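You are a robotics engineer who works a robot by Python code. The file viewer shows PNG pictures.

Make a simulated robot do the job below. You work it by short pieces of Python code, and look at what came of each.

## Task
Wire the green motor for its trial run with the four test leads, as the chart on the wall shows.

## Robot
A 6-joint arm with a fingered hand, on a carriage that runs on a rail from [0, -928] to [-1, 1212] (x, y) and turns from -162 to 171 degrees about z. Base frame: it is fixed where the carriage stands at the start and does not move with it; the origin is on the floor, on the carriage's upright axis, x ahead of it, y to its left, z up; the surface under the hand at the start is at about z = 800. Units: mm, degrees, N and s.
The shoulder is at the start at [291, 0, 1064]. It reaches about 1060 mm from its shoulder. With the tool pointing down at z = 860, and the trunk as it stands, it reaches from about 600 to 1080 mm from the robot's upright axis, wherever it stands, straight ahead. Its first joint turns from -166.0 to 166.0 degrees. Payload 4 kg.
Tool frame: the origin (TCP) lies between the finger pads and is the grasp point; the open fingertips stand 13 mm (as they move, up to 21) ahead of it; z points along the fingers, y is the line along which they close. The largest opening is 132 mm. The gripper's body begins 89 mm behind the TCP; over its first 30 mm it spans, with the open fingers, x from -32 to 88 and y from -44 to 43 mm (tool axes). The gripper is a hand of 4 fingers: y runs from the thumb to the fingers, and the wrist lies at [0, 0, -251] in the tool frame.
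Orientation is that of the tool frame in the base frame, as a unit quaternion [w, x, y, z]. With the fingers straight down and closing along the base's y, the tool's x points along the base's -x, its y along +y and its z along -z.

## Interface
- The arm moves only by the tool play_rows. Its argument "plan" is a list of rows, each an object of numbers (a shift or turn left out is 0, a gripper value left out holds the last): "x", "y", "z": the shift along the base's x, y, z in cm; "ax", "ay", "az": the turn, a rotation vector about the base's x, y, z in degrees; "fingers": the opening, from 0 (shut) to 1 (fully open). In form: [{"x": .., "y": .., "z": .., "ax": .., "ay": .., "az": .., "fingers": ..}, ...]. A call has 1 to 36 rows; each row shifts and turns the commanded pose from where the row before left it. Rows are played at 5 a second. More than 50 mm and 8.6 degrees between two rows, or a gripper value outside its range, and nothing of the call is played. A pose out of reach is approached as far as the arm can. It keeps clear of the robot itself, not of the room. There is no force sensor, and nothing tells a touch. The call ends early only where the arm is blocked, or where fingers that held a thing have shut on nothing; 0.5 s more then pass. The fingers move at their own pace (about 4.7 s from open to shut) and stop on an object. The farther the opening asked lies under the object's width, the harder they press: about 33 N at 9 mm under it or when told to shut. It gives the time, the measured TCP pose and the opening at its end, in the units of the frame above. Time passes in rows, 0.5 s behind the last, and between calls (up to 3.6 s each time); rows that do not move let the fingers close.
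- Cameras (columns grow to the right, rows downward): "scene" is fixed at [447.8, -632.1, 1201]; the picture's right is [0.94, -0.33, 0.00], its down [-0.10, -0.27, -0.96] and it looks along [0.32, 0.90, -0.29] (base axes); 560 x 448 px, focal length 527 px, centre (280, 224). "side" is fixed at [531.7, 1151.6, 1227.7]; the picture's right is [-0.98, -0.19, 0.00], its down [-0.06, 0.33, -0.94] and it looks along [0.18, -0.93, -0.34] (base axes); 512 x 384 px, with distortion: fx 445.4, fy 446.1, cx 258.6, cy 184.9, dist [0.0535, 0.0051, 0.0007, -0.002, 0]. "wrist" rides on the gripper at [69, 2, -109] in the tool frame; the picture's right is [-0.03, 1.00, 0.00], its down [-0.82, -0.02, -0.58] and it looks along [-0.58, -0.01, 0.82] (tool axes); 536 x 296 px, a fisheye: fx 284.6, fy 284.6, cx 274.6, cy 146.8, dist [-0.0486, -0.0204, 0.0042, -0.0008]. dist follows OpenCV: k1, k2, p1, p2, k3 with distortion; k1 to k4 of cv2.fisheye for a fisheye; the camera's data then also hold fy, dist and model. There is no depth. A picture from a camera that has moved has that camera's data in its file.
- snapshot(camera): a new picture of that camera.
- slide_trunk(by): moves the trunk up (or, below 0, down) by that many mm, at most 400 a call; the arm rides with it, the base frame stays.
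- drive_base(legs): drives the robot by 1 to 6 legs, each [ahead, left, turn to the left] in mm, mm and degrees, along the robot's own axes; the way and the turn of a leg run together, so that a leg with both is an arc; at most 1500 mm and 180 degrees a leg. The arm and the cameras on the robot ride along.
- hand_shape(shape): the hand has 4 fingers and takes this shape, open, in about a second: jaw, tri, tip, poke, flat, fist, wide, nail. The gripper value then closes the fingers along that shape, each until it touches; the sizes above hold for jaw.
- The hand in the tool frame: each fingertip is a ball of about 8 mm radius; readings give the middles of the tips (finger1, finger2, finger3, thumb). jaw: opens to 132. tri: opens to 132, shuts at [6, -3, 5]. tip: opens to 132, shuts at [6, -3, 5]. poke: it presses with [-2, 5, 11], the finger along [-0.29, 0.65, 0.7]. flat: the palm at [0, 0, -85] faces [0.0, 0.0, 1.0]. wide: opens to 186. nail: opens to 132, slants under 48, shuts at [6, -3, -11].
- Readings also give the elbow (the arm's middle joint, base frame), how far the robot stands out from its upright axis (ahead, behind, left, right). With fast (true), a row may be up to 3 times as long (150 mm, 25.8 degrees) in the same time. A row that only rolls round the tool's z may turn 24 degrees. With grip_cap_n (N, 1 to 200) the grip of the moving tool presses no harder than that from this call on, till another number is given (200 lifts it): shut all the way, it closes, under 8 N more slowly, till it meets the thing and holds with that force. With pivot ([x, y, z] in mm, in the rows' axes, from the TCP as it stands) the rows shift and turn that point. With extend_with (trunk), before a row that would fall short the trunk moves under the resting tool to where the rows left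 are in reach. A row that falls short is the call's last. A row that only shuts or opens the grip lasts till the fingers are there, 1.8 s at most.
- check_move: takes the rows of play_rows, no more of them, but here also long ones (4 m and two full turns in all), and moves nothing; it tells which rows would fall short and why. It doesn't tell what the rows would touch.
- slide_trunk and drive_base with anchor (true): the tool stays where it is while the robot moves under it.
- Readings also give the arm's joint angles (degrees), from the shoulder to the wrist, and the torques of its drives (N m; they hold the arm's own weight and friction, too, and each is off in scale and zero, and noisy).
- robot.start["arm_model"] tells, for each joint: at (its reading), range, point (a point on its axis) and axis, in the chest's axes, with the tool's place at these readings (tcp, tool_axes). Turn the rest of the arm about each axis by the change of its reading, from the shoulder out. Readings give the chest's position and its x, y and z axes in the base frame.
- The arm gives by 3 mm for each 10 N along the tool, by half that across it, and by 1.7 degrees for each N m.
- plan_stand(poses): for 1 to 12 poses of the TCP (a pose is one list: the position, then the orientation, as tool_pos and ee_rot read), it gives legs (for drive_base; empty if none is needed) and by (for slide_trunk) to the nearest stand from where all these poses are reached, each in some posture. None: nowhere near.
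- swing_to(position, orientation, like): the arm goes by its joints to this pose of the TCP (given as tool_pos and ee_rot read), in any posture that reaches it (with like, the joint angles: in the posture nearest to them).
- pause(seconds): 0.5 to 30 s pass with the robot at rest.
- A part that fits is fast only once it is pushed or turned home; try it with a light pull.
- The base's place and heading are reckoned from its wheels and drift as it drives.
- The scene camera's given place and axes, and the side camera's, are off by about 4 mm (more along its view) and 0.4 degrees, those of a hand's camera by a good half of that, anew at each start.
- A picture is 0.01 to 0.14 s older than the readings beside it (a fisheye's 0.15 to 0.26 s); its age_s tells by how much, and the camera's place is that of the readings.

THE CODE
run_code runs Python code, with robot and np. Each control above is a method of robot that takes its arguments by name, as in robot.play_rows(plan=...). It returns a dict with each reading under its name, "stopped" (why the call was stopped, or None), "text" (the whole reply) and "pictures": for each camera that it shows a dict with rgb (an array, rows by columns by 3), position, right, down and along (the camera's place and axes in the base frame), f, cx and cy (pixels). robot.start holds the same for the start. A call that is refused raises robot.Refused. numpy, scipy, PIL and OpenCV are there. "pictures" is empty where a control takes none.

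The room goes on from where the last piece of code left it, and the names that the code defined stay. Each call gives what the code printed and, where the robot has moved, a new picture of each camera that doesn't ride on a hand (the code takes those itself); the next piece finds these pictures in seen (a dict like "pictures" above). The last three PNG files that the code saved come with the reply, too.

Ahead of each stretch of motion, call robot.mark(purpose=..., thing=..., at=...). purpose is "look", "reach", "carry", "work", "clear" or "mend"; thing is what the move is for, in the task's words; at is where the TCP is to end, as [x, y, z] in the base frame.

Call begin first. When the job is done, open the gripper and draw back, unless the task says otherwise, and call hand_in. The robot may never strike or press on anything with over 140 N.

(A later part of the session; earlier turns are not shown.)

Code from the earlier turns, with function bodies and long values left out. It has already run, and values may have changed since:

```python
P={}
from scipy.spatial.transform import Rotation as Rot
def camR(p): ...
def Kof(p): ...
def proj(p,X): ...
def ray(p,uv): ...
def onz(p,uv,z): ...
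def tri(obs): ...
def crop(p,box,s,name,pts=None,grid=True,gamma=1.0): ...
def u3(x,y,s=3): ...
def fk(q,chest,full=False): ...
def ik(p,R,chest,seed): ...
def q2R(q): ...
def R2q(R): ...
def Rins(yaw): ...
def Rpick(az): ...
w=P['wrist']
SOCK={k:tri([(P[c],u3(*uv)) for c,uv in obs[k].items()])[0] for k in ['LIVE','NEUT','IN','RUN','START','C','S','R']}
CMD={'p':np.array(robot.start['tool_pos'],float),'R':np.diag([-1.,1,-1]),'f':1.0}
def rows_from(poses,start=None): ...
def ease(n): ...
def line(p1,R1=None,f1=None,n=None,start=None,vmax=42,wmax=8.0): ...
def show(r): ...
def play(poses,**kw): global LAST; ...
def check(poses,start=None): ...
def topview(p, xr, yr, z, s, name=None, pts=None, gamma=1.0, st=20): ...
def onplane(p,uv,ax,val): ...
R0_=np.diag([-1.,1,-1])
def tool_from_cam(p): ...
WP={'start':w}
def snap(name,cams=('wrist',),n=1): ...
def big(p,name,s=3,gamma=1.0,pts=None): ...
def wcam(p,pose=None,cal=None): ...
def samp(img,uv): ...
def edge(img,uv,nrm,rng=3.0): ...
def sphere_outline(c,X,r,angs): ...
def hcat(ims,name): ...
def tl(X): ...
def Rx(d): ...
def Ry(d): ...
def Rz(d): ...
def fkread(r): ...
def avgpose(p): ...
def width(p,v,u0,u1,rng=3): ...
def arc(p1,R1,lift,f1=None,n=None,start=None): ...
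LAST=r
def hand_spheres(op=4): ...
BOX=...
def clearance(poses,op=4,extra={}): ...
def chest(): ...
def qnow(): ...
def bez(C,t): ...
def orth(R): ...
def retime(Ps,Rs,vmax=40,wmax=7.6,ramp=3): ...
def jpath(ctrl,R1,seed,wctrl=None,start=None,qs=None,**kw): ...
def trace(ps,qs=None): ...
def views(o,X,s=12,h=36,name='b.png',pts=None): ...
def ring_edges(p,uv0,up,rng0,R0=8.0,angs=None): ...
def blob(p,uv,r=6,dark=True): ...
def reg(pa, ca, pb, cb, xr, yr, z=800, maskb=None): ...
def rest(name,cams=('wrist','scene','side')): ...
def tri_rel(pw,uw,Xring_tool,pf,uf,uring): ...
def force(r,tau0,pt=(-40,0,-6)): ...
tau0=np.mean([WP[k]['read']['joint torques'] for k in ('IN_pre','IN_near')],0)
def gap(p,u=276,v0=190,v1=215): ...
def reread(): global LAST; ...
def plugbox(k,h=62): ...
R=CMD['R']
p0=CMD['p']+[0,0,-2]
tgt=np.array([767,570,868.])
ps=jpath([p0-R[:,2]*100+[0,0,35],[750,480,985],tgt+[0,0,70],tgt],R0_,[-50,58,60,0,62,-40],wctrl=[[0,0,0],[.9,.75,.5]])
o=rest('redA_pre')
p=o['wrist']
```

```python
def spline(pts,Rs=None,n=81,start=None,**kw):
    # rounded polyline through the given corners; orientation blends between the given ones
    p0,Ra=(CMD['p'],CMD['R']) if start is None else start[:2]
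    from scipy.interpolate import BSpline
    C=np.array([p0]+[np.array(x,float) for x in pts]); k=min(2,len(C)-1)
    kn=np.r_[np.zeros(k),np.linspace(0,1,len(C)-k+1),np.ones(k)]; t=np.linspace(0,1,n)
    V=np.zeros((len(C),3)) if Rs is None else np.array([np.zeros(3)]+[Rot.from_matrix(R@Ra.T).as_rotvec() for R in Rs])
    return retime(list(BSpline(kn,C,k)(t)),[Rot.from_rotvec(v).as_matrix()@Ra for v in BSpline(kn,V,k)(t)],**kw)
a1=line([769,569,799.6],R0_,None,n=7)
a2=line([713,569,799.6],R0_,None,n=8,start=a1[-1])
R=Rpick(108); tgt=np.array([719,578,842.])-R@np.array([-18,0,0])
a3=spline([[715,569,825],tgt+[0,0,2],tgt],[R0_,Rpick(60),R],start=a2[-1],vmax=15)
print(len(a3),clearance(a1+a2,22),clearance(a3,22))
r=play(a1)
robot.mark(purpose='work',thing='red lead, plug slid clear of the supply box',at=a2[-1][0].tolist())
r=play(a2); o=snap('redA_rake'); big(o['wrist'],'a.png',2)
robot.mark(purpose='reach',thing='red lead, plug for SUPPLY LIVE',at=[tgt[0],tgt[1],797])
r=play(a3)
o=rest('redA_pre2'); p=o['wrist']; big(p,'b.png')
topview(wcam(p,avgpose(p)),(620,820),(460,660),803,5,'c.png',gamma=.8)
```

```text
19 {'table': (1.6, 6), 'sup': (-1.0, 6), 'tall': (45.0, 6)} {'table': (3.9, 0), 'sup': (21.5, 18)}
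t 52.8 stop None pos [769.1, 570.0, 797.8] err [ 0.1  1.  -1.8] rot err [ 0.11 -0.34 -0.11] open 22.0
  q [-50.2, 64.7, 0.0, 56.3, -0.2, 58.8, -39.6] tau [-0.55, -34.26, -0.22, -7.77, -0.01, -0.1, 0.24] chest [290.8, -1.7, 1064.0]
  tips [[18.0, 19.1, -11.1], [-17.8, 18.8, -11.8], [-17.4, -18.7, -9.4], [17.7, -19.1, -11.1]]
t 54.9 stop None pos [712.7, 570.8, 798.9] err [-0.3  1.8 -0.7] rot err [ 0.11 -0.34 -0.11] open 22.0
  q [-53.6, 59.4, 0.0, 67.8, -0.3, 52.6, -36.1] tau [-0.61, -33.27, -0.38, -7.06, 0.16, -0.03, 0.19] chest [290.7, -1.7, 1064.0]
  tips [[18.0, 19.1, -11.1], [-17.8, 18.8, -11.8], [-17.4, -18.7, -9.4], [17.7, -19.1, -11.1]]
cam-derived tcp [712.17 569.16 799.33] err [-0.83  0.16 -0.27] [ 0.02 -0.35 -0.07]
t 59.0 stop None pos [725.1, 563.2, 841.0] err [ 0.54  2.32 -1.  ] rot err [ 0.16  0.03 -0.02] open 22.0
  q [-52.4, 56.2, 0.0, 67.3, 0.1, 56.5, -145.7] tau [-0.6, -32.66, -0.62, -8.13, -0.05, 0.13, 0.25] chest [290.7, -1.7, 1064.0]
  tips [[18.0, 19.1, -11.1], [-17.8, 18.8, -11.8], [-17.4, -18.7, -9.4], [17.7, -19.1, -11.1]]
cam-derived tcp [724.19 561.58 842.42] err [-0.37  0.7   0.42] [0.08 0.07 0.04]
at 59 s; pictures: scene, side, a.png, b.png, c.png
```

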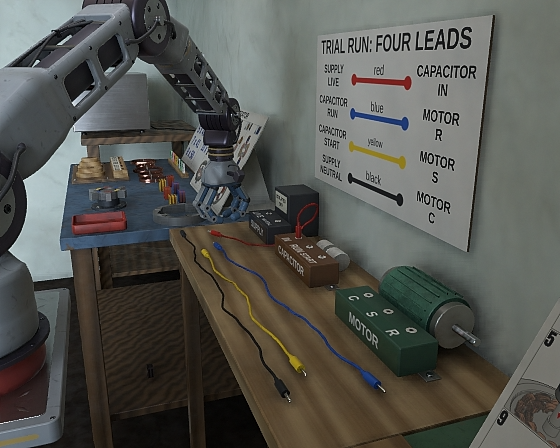

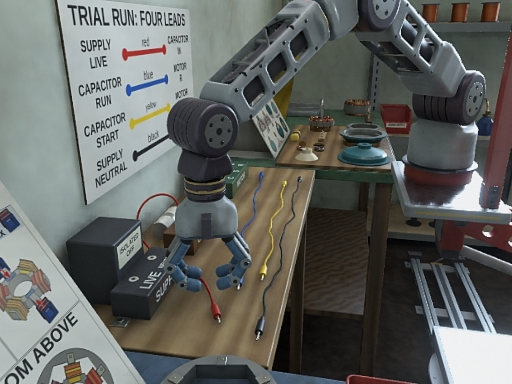

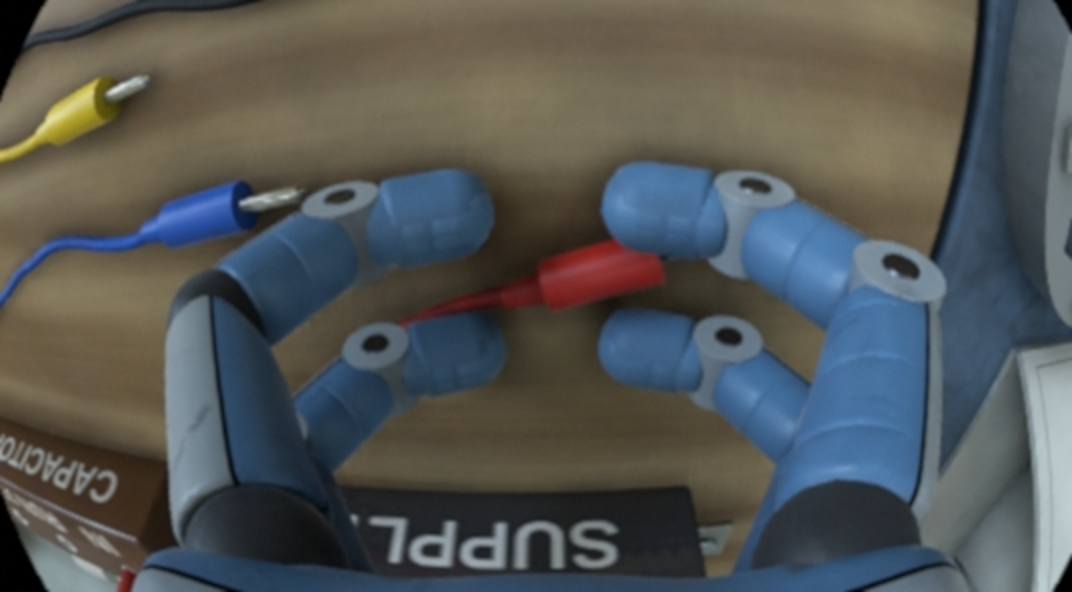

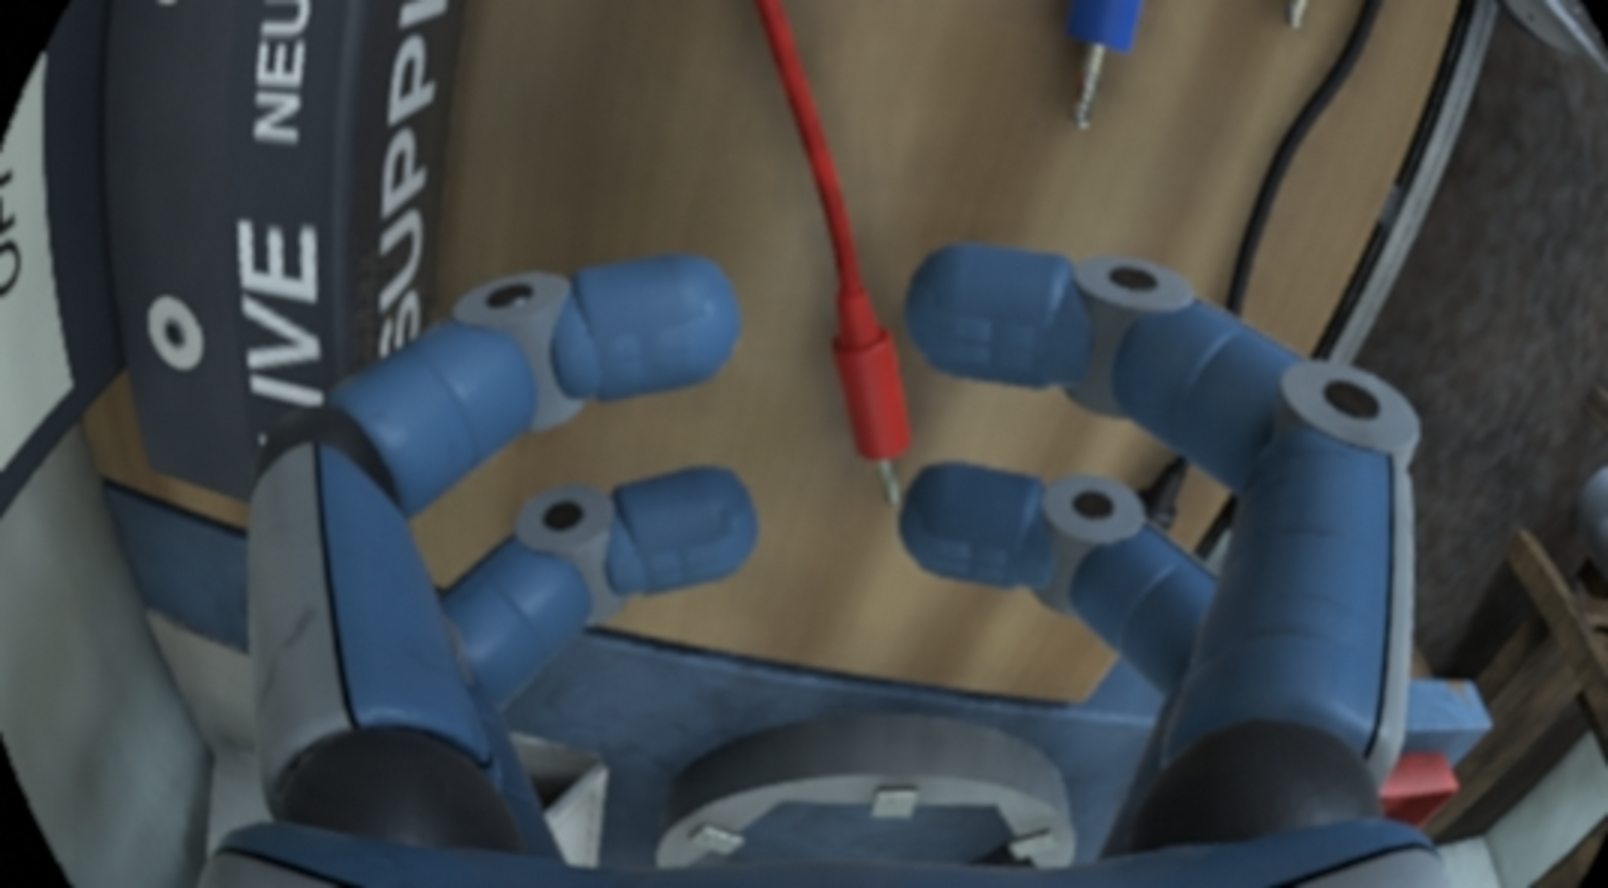

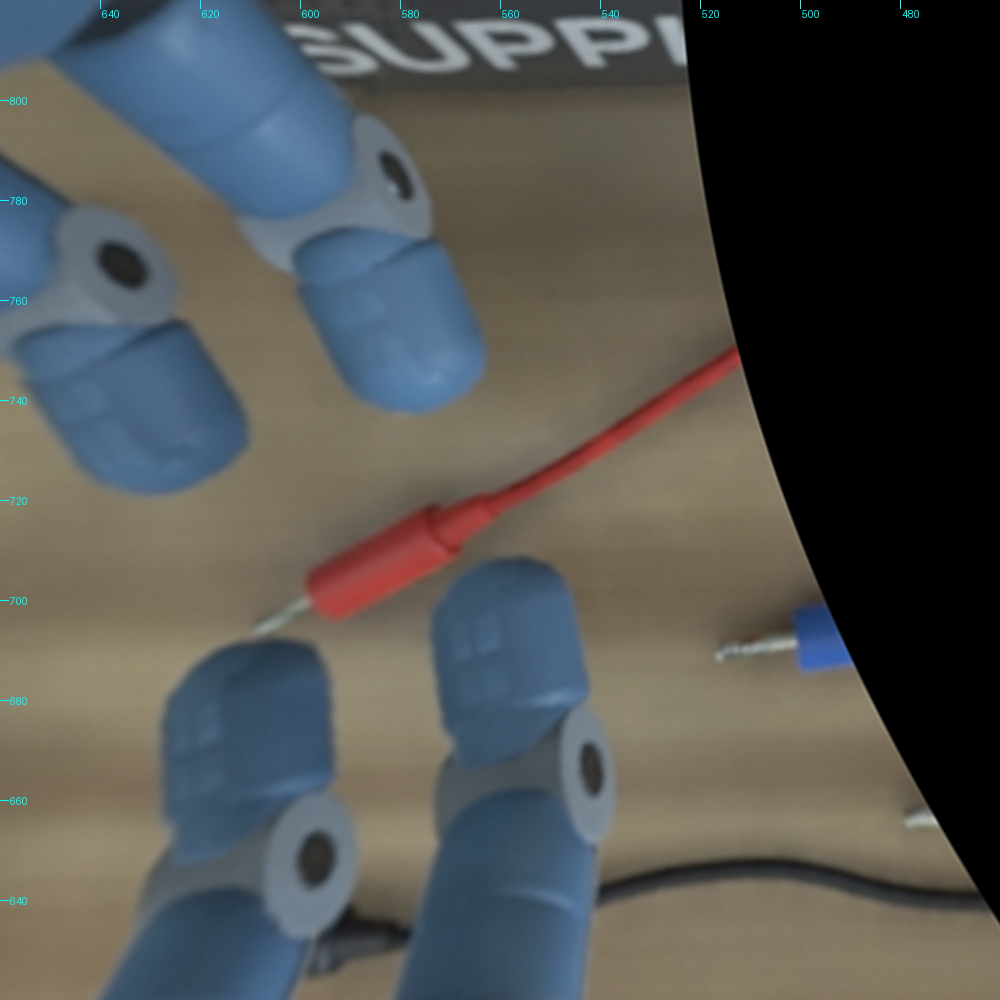

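```python
def grasp_pose(p,rear,front,tip,z=796.6,back=3.0):
    c=wcam(p,(p['cmd'][0],avgpose(p)[1]))
    r_,f_,t_=[onz(c,u3(*u),805.6) for u in (rear,front,tip)]
    a=t_-r_; az=np.degrees(np.arctan2(a[1],a[0])); a/=np.linalg.norm(a)
    g=(r_+f_)/2-a*back; R=Rpick(az); tgt=g-R@np.array([-18,0,0]); tgt[2]=z
    print('plug',r_,f_,t_,'az',az,'tgt',tgt); return tgt,R
tgt,R=grasp_pose(WP['redA_pre2'],(862,338),(883,450),(894,502))
ps=line(tgt,R,None,n=7); print(clearance(ps,22))
tauf=np.array(LAST['joint torques'])
r=play(ps); o=rest('redA_down'); reread(); print('F',force(LAST,tauf,(0,0,0)))
hcat([crop(o['wrist'],(200,50,350,240),6,None,gamma=.8),crop(o['side'],(165,265,265,345),8,None,gamma=.8)],'a.png')
```

```text
plug [714.41 568.97 805.6 ] [701.89 593.24 805.6 ] [694.93 606.03 805.6 ] az 117.72350446457743 tgt [717.92 562.52 796.6 ]
{'table': (-1.4, 6), 'sup': (7.2, 4)}
t 60.6 stop None pos [717.6, 564.5, 797.3] err [-0.32  1.98  0.7 ] rot err [0.12 0.2  0.27] open 22.0
  q [-52.9, 59.5, 0.0, 67.9, 0.1, 52.7, -155.1] tau [-0.19, -32.32, -0.89, -6.23, 0.12, 0.21, 0.19] chest [290.7, -1.7, 1064.0]
  tips [[18.0, 19.1, -11.1], [-17.8, 18.8, -11.8], [-18.1, -19.1, -10.3], [17.7, -19.1, -11.1]]
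cam-derived tcp [717.72 564.43 796.91] err [-0.2   1.92  0.31] [0.02 0.17 0.39]
F [-0.03 -0.78 -1.41]
at 61 s; pictures: scene, side, a.png
```

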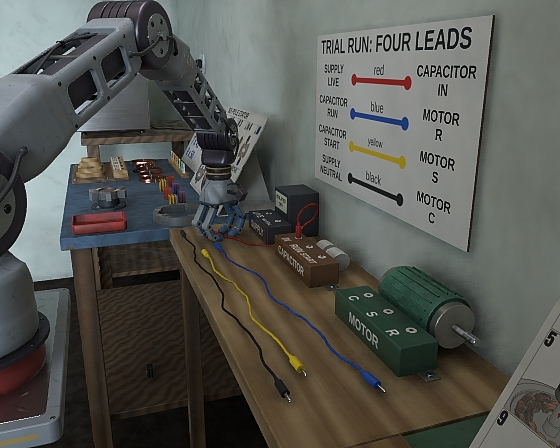

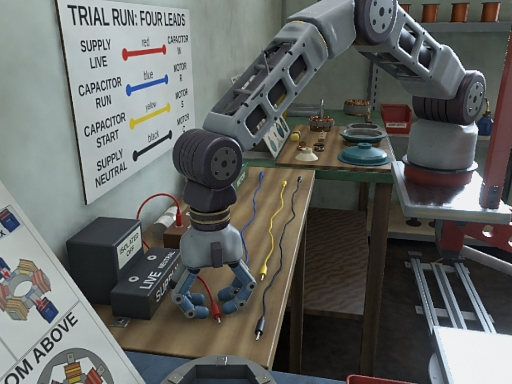

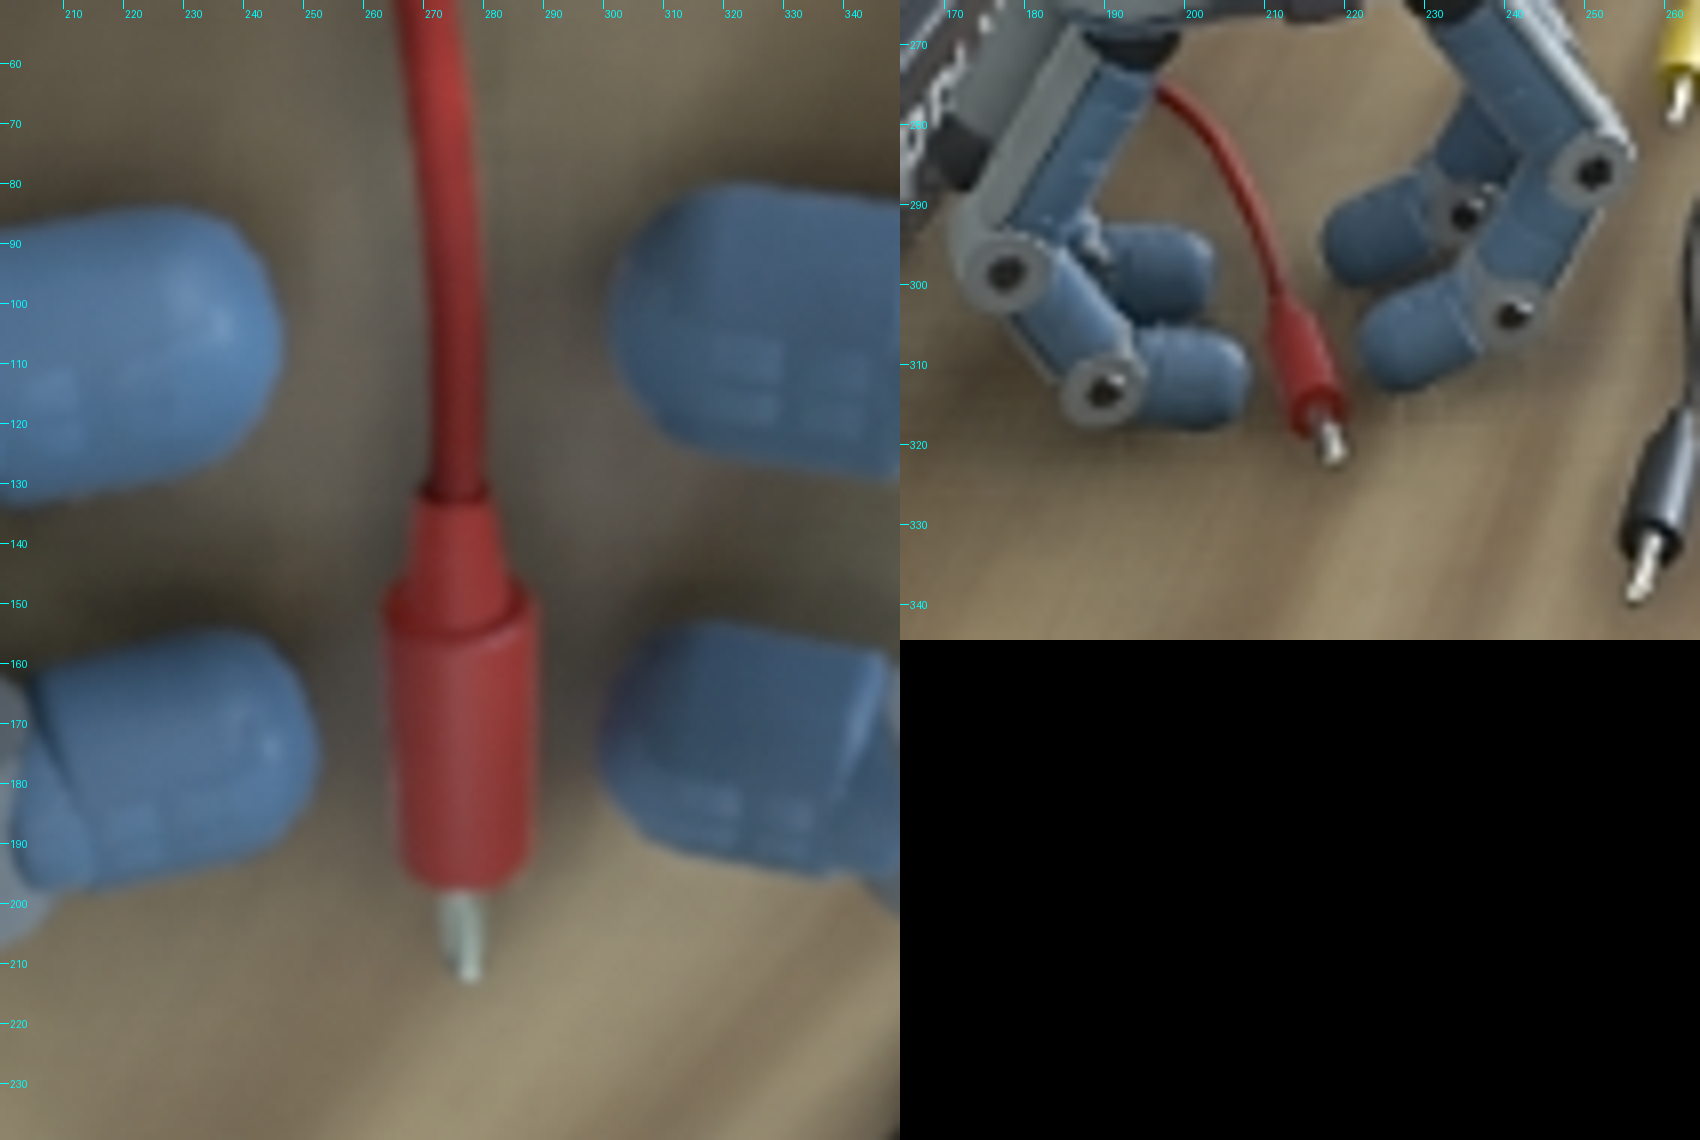

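```python
def take(name,thing,at,dz=-1.0):
    R=CMD['R']; tgt=CMD['p']+[0,0,dz]
    play([(tgt,R,None),(tgt,R,0.0),(tgt,R,0.0)],grip_cap_n=5); a=snap(name+'_grip')['wrist']
    robot.mark(purpose='carry',thing=thing,at=[float(x) for x in at])
    play([(tgt+[0,0,d],R,None) for d in (4,12,20,28)]); o=rest(name+'_lift')
    hcat([crop(x,(235,70,315,230),7,None,gamma=.8) for x in (a,o['wrist'],WP['redB_lift2'])],'a.png'); return o
o=take('redA','red lead, plug for SUPPLY LIVE',[850,575,876])
print('easel',tri([(P['scene'],u3(657,647)),(w,u3(1348,267))]),tri([(P['scene'],u3(806,356)),(w,u3(1458,720))]))
print('LIVE',onz(wcam(WP['redA_pre'],avgpose(WP['redA_pre'])),u3(855,622),845),onz(wcam(WP['redA_pre2'],avgpose(WP['redA_pre2'])),u3(175,333),845))
for i in range(6): BOX['easel%d'%i]=([750+i*25,700,800],[940,1100,800+(i+1)*48])
BOX['ring']=([610,690,800],[760,840,835])
TIP=np.array([-49,0.3,-5.2])
R1=Rins(0); tgt=np.array([845,575,845+12])-R1@TIP
ps=jpath([[720,570,960],[880,590,1060],[950,590,990],tgt+[10,0,35],tgt],R1,[-63,69,79,-113,76,-119],wctrl=[[.1,.1,.1],[1,1,1],[1,1,1]]); print(len(ps),clearance(ps)); trace(ps); check(ps)
```

```text
t 63.1 stop None pos [717.1, 564.4, 797.6] err [-0.82  1.88  2.  ] rot err [-0.1   0.06  0.17] open 2.3
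  q [-53.0, 59.4, 0.0, 67.9, 0.0, 52.8, -154.9] tau [0.26, -30.67, -0.07, -6.22, -0.02, -0.27, 0.01] chest [290.6, -1.8, 1064.1]
  tips [[17.2, 5.5, -9.7], [-18.2, 11.6, -10.1], [-17.8, -12.4, -10.4], [18.0, -9.9, -9.7]]
cam-derived tcp [717.03 563.28 796.49] err [-0.88  0.76  0.89] [-0.06  0.11  0.22]
t 64.4 stop None pos [717.8, 564.7, 823.2] err [-0.12  2.18 -0.4 ] rot err [-0.04  0.16  0.27] open 1.8
  q [-52.8, 57.2, 0.0, 68.2, 0.1, 54.7, -155.1] tau [-0.54, -32.02, 0.22, -7.38, -0.17, 0.0, 0.22] chest [290.8, -1.7, 1064.0]
  tips [[17.2, 5.5, -9.7], [-18.2, 11.6, -10.1], [-17.8, -12.4, -10.4], [18.0, -9.9, -9.7]]
cam-derived tcp [716.54 563.45 823.51] err [-1.38  0.93 -0.09] [0.03 0.16 0.22]
easel (array([749.99, 734.84, 804.52]), [array([-0.5,  0.2]), array([-0.1,  0.7])]) (array([ 898.1 ,  740.75, 1061.11]), [array([-0.2,  0.2]), array([-0. ,  0.4])])
LIVE [843.84 576.43 845.  ] [842.61 579.09 845.  ]
q [ -52.88   57.17   68.23   -0.01   54.59 -154.85] -> [ -61.91   67.16   77.99 -113.66   74.4  -121.55] 0.0
qmin [ -61.91   50.91   60.45 -113.66   54.59 -154.85] qmax [ -52.88   67.16   77.99   -0.01   74.4  -121.55]
20 {'table': (31.5, 0), 'sup': (26.8, 0), 'tall': (2.0, 17), 'wall': (52.7, 14), 'easel1': (59.2, 17), 'easel2': (49.4, 15), 'easel3': (41.3, 13), 'easel4': (41.2, 13), 'easel5': (48.8, 14)}
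[718. 563. 830.] [ -53.   57.   68.   -0.   55. -155.] 0.0 z [ 0.01 -0.   -1.  ] x [ 0.47 -0.88  0.  ]
[720. 564. 848.] [ -53.   55.   69.   -2.   55. -154.] 0.0 z [ 0.04 -0.   -1.  ] x [ 0.48 -0.88  0.02]
[728. 566. 877.] [ -54.   53.   69.   -7.   56. -153.] 0.0 z [ 0.11 -0.02 -0.99] x [ 0.51 -0.86  0.07]
[742. 569. 906.] [ -56.   51.   67.  -14.   57. -151.] 0.0 z [ 0.22 -0.05 -0.98] x [ 0.54 -0.83  0.16]
[757. 572. 928.] [ -57.   51.   66.  -21.   58. -149.] 0.0 z [ 0.32 -0.08 -0.94] x [ 0.55 -0.8   0.25]
[772. 574. 945.] [ -58.   51.   65.  -29.   60. -146.] 0.0 z [ 0.42 -0.11 -0.9 ] x [ 0.54 -0.76  0.35]
[787. 576. 959.] [ -59.   52.   63.  -36.   61. -144.] 0.0 z [ 0.51 -0.14 -0.85] x [ 0.52 -0.73  0.44]
[802. 578. 970.] [ -60.   53.   62.  -44.   62. -142.] 0.0 z [ 0.6  -0.17 -0.78] x [ 0.49 -0.69  0.53]
[817. 579. 979.] [ -61.   54.   61.  -51.   63. -140.] 0.0 z [ 0.68 -0.2  -0.7 ] x [ 0.45 -0.64  0.62]
[831. 581. 986.] [ -61.   56.   61.  -58.   65. -138.] 0.0 z [ 0.76 -0.22 -0.61] x [ 0.4 -0.6  0.7]
[844. 582. 990.] [ -62.   57.   60.  -66.   66. -136.] 0.0 z [ 0.82 -0.23 -0.52] x [ 0.34 -0.54  0.77]
[856. 583. 992.] [ -62.   59.   61.  -73.   67. -133.] 0.0 z [ 0.87 -0.24 -0.42] x [ 0.27 -0.48  0.83]
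[867. 583. 992.] [ -62.   61.   61.  -81.   69. -131.] 0.0 z [ 0.92 -0.23 -0.32] x [ 0.2  -0.42  0.88]
[877. 583. 989.] [ -62.   63.   62.  -88.   70. -129.] 0.0 z [ 0.95 -0.21 -0.22] x [ 0.13 -0.35  0.93]
[883. 583. 982.] [ -61.   64.   64.  -96.   71. -127.] 0.0 z [ 0.98 -0.18 -0.12] x [ 0.07 -0.28  0.96]
[885. 582. 970.] [ -61.   65.   67. -103.   73. -125.] 0.0 z [ 0.99 -0.13 -0.04] x [ 0.01 -0.2   0.98]
[878. 580. 951.] [ -61.   66.   72. -110.   74. -123.] 0.0 z [ 1.   -0.07  0.01] x [-0.02 -0.11  0.99]
[862. 577. 927.] [ -61.   66.   76. -113.   74. -122.] 0.0 z [ 1.   -0.02  0.02] x [-0.02 -0.04  1.  ]
[852. 575. 912.] [ -62.   67.   78. -114.   74. -122.] 0.0 z [ 1. -0.  0.] x [-0.   -0.01  1.  ]
[850. 575. 906.] [ -62.   67.   78. -114.   74. -122.] 0.0 z [1. 0. 0.] x [0. 0. 1.]
every row is in reach
fingertips at the last pose, as now bent (base frame): [[840.0, 571.0, 924.0], [839.0, 566.0, 888.0], [839.0, 589.0, 888.0], [840.0, 586.0, 924.0]]
at 64 s; pictures: scene, side, a.png
```

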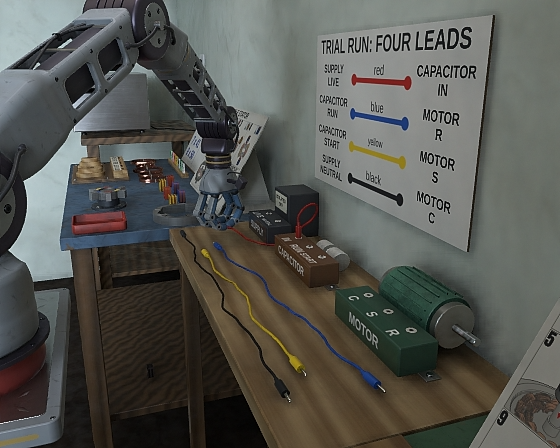

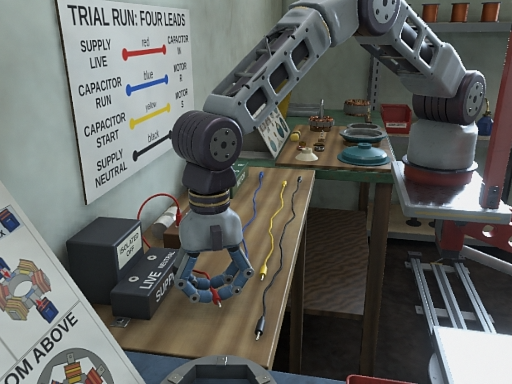

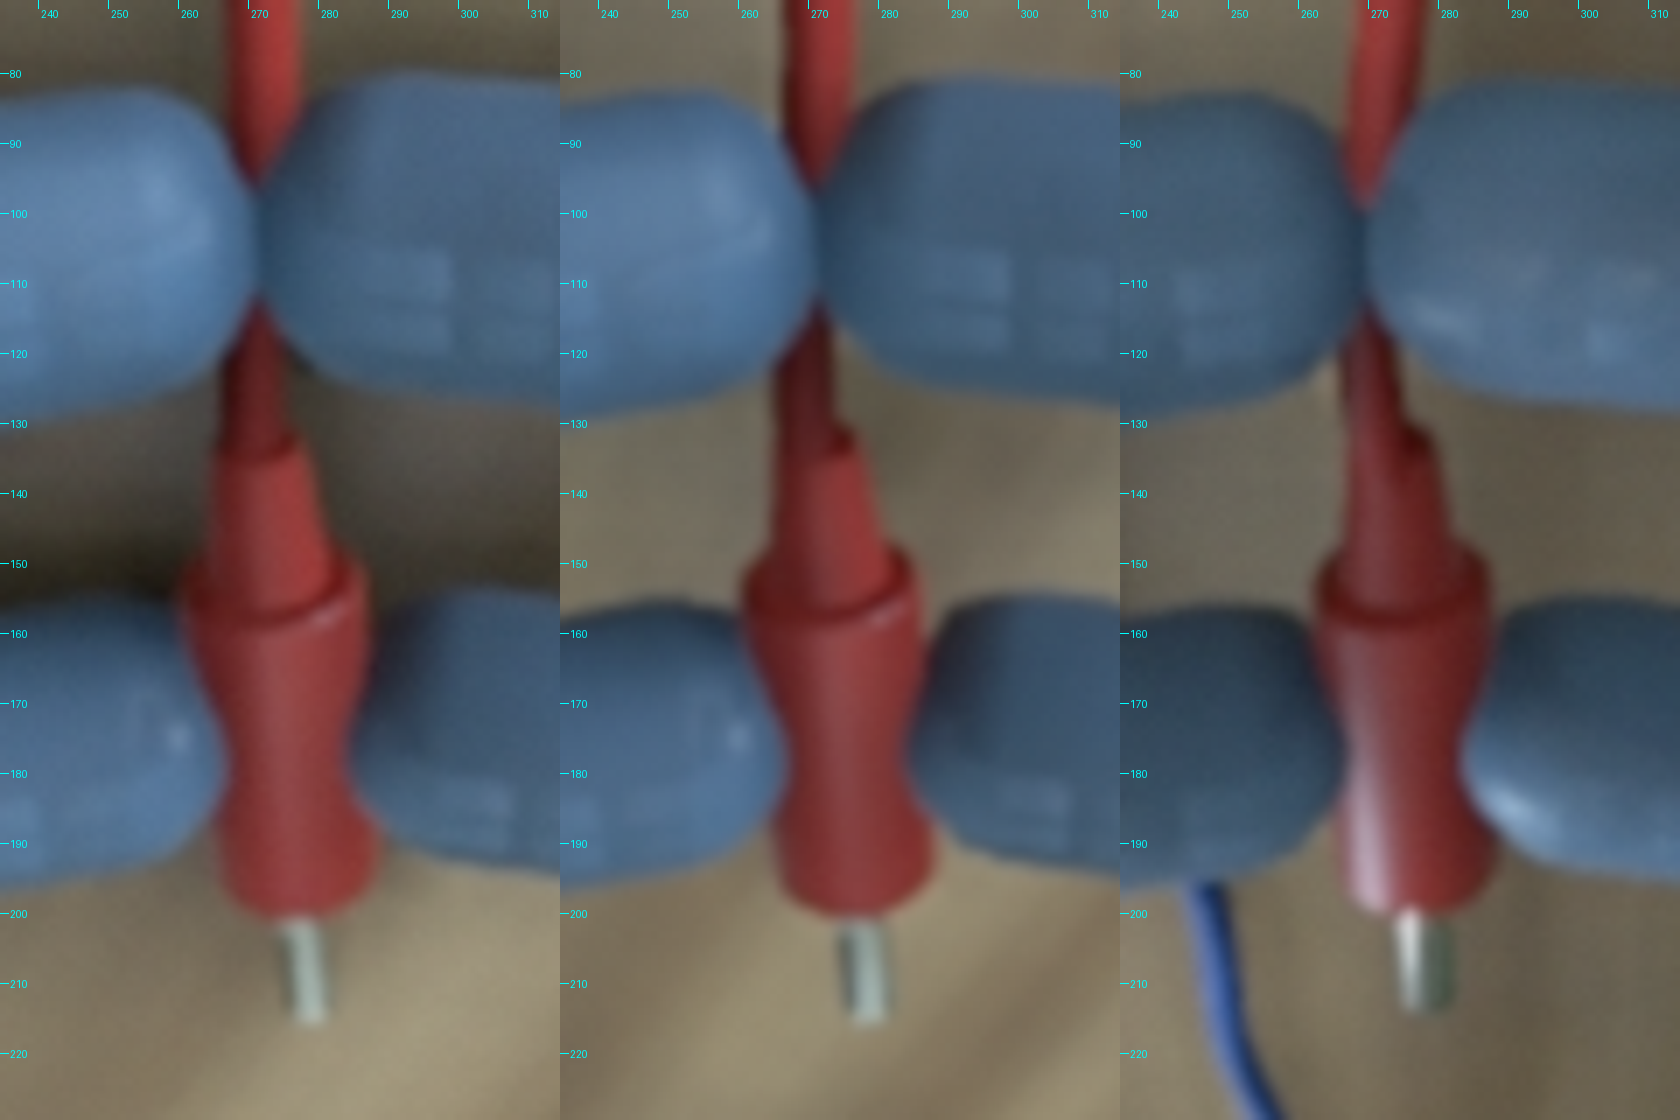

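```python
BOX['tall']=([864,486,800],[945,592,911])
_hs=hand_spheres
def hand_spheres(op=4):
    S=_hs(op)
    return np.r_[S,[[-47,0,-5,3],[-40,0,-5,3],[-30,0,-5,6]]] if op<10 else S
R1=Rins(0); pre=np.array([844,576,845+12])-R1@TIP
ps=jpath([[720,570,930],[800,585,1020],[960,590,1020],[pre[0],pre[1],1030],[pre[0],pre[1],985],pre],R1,[-63,69,79,-113,76,-119],wctrl=[[.1,.1,.1],[1,1,1],[1,1,1],[1,1,1]]); print(len(ps),clearance(ps)); print(np.round([p for p,_,_ in ps]))
k=int(np.argmax([p[0] for p,_,_ in ps]))+1
r=play([(p,R,0.0) for p,R,_ in ps[:k]],grip_cap_n=15)
o=rest('LIVE_apex'); big(o['wrist'],'a.png'); views(o,np.array([860,500,900]),s=7,h=60)
```

```text
q [ -52.88   57.17   68.23   -0.01   54.59 -154.85] -> [ -62.03   67.2    77.88 -113.54   74.43 -121.65] 0.0
qmin [ -63.73   51.9    65.5  -113.54   54.59 -154.85] qmax [ -52.88   67.2    79.57   -0.01   74.43 -121.65]
21 {'table': (28.4, 0), 'sup': (10.0, 20), 'tall': (12.5, 17), 'easel1': (59.6, 19), 'easel2': (58.2, 17), 'easel3': (46.8, 13), 'easel4': (50.5, 14)}
[[ 718.  563.  830.]
 [ 720.  564.  847.]
 [ 726.  567.  871.]
 [ 734.  569.  893.]
 [ 744.  571.  910.]
 [ 755.  573.  925.]
 [ 766.  574.  939.]
 [ 778.  576.  951.]
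 [ 790.  577.  962.]
 [ 802.  578.  972.]
 [ 815.  580.  981.]
 [ 827.  581.  989.]
 [ 839.  581.  997.]
 [ 851.  582. 1003.]
 [ 861.  582. 1007.]
 [ 868.  581. 1007.]
 [ 863.  579.  994.]
 [ 852.  577.  960.]
 [ 849.  576.  930.]
 [ 849.  576.  912.]
 [ 849.  576.  906.]]
t 67.9 stop None pos [867.4, 583.7, 1007.3] err [-0.29  2.68  0.13] rot err [ 0.05 -0.09  0.02] open 0.0
  q [-61.7, 60.3, 0.0, 72.4, -104.6, 72.8, -124.3] tau [-0.22, -33.37, -0.09, -7.61, -0.88, 1.02, 0.12] chest [290.7, -1.7, 1064.0]
  tips [[17.8, 4.3, -11.0], [-18.3, 10.3, -10.9], [-17.9, -11.0, -11.1], [18.1, -8.6, -10.2]]
cam-derived tcp [ 867.95  582.92 1007.27] err [0.26 1.9  0.1 ] [ 0.08 -0.1   0.04]
at 68 s; pictures: scene, side, a.png, b.png
```

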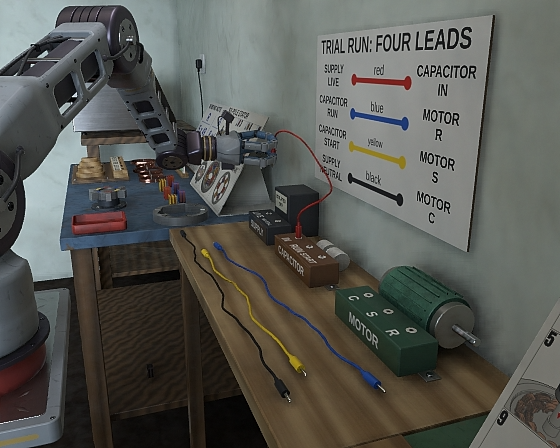

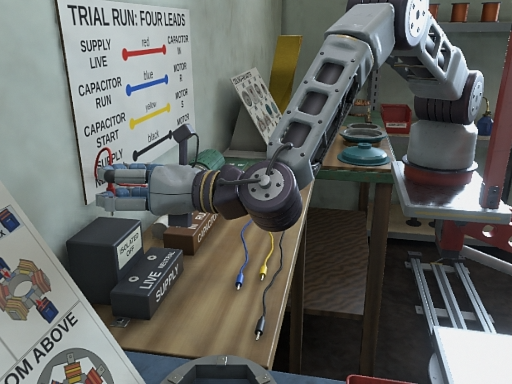

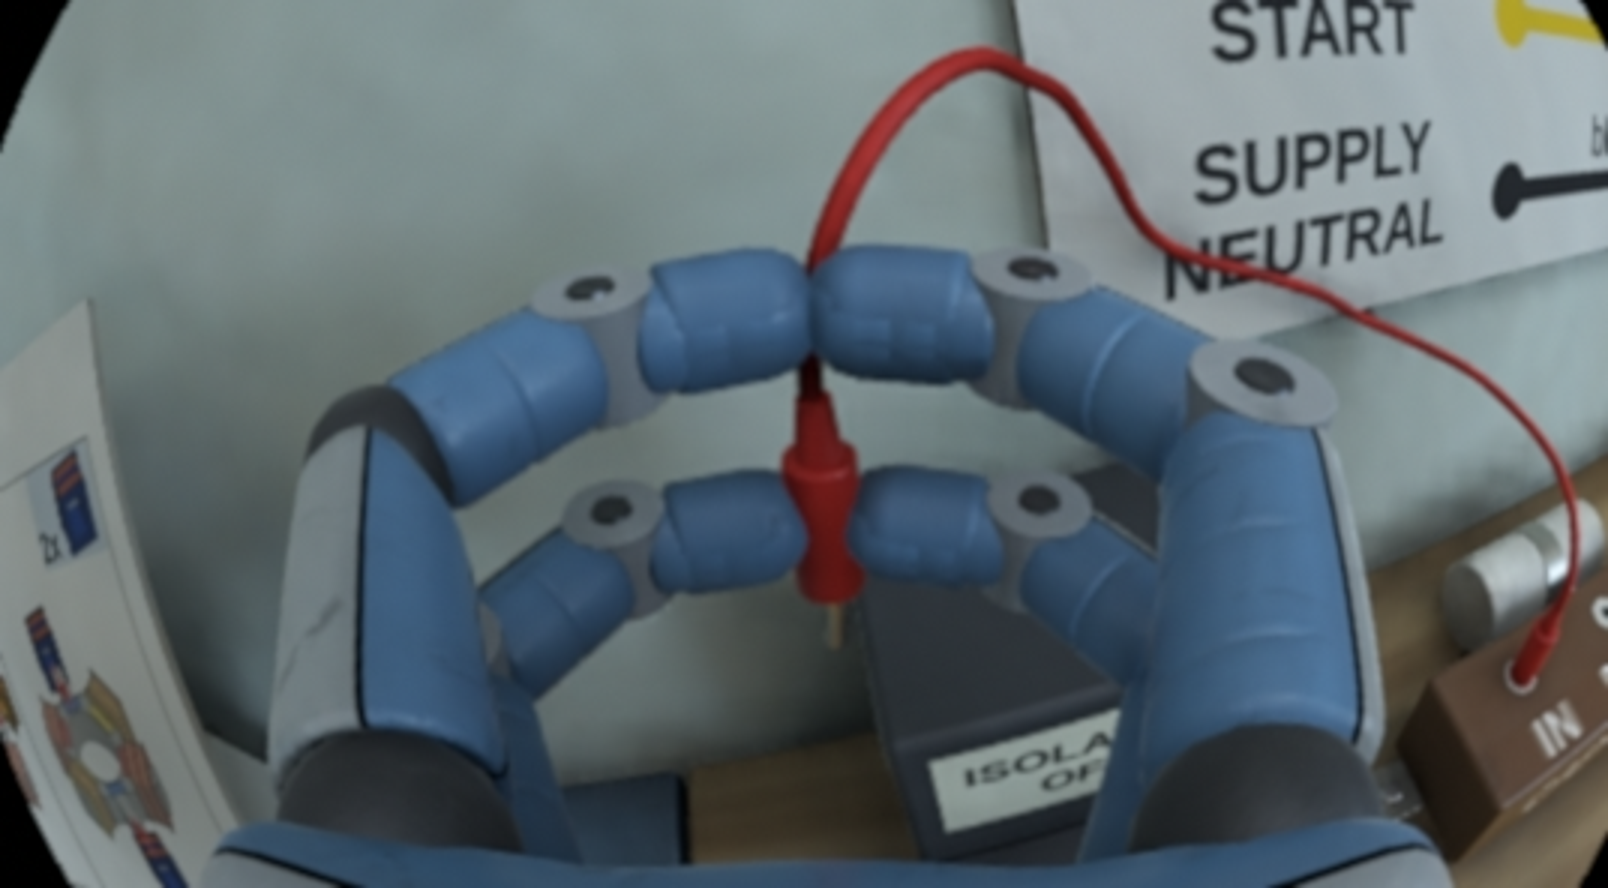

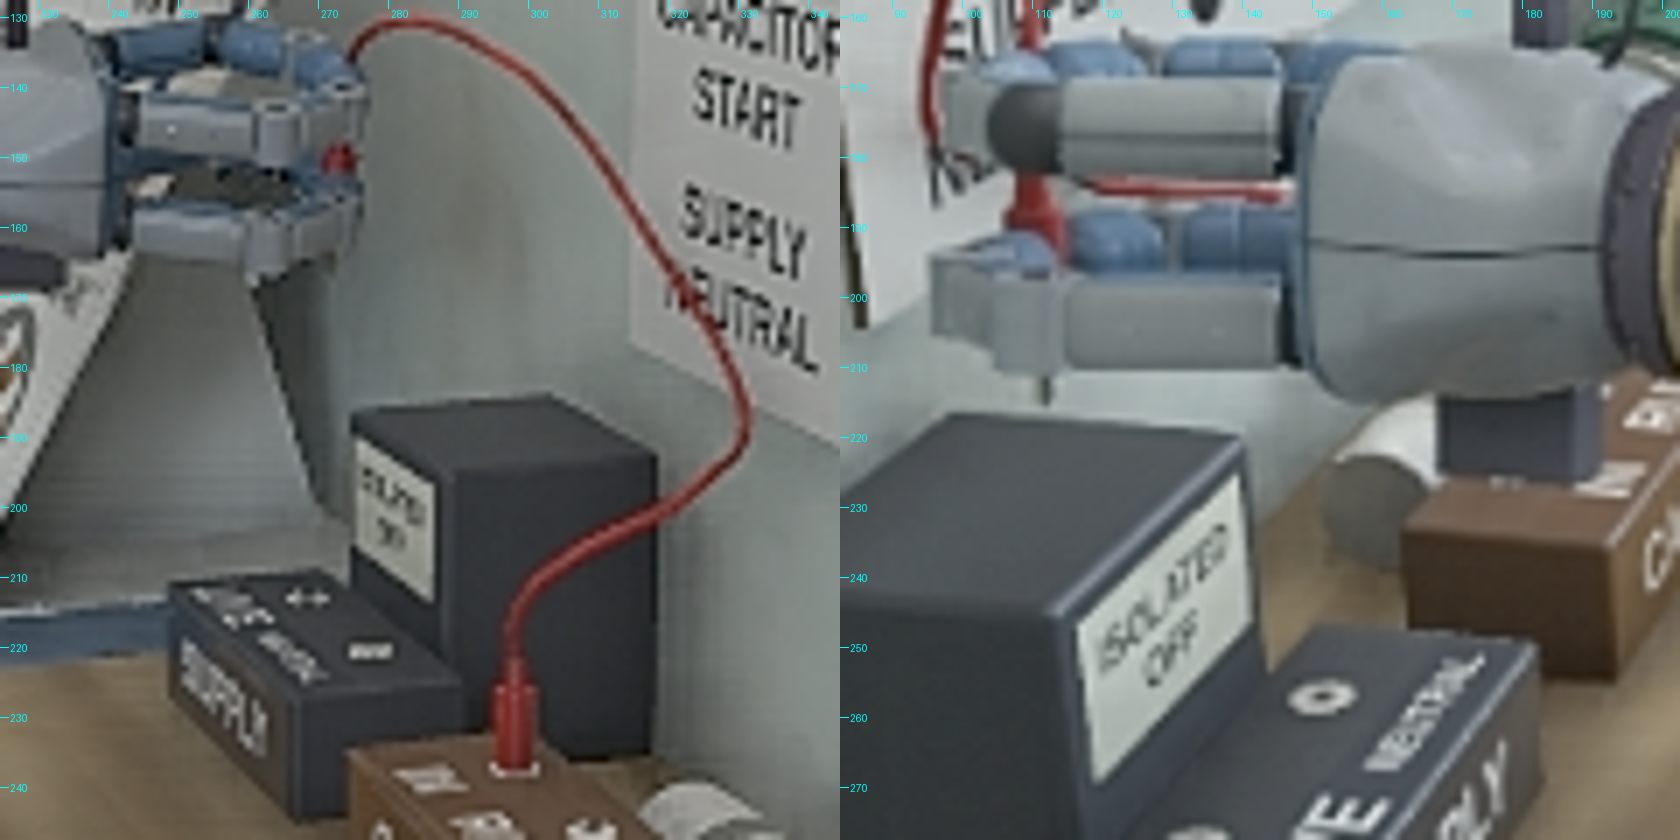

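```python
def upright(R,axis_tool):
    a=np.array(axis_tool,float);a/=np.linalg.norm(a); v=np.cross(R@a,[0,0,-1.]); return Rot.from_rotvec(v).as_matrix()@R
c=wcam(WP['LIVE_apex']); t_=onplane(c,(277.7,214),2,-6); r_=onplane(c,(273.1,152.5),2,-6.8); print(t_,r_)
TIP=t_; R1=upright(Rins(0),t_-r_); pre=np.array([844,575.5,845+9])-R1@TIP
ps=spline([[pre[0],pre[1],985],[pre[0],pre[1],950],pre],[R1,R1,R1],vmax=22); print(len(ps),clearance(ps))
r=play(ps); o=rest('LIVE_pre'); reread(); tau0=np.array(LAST['joint torques'])
def look_socket(o,k,name='a.png',angs=None,s=20):
    p=o['wrist']; c=wcam(p); pose=p['cmd']; X=pose[1].T@(SOCK[k]*[1,1,0]+[0,0,845]-pose[0]); U=pose[1].T@[0,0,1.]
    Xi,ui,e,_=ring_edges(p,proj(c,X),U,np.linalg.norm(X-c['position']),7.7,angs)
    Xh=pose[1].T@(onz(wcam(p,pose),ui,845)-pose[0])
    print('ring by size',Xi,'by height',Xh,ui,round(e,2))
    ims=[crop(p,(245,120,305,250),7,None,gamma=.7)]
    for cam in ('side','scene'):
        u,v=np.round(proj(o[cam],SOCK[k])).astype(int); ims.append(crop(o[cam],(u-16,v-36,u+14,v+9),s,None,gamma=.65))
    hcat(ims,name); return Xi,Xh
Xi,Xh=look_socket(o,'LIVE')
```

```text
[-50.43   0.61  -6.  ] [-7.75 -0.66 -6.8 ]
9 {'table': (51.1, 8), 'sup': (8.4, 8), 'tall': (12.6, 5), 'easel3': (49.3, 0), 'easel4': (53.9, 0)}
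t 70.1 stop None pos [850.1, 576.1, 903.5] err [-0.84  1.49 -0.8 ] rot err [0.07 0.06 0.  ] open 0.0
  q [-61.9, 66.8, 0.0, 78.3, -113.1, 73.3, -119.9] tau [-0.21, -33.51, -0.02, -6.14, -0.64, 1.11, 0.2] chest [290.8, -1.7, 1064.0]
  tips [[17.8, 4.3, -11.0], [-18.3, 10.3, -10.9], [-17.9, -11.0, -11.1], [18.1, -8.6, -10.2]]
cam-derived tcp [849.47 575.42 903.78] err [-1.47  0.81 -0.52] [ 0.14  0.26 -0.03]
ring by size [-62.02   0.98  -2.07] by height [-59.39   1.    -4.25] [278.63 221.8 ] 0.06
at 71 s; pictures: scene, side, a.png
```

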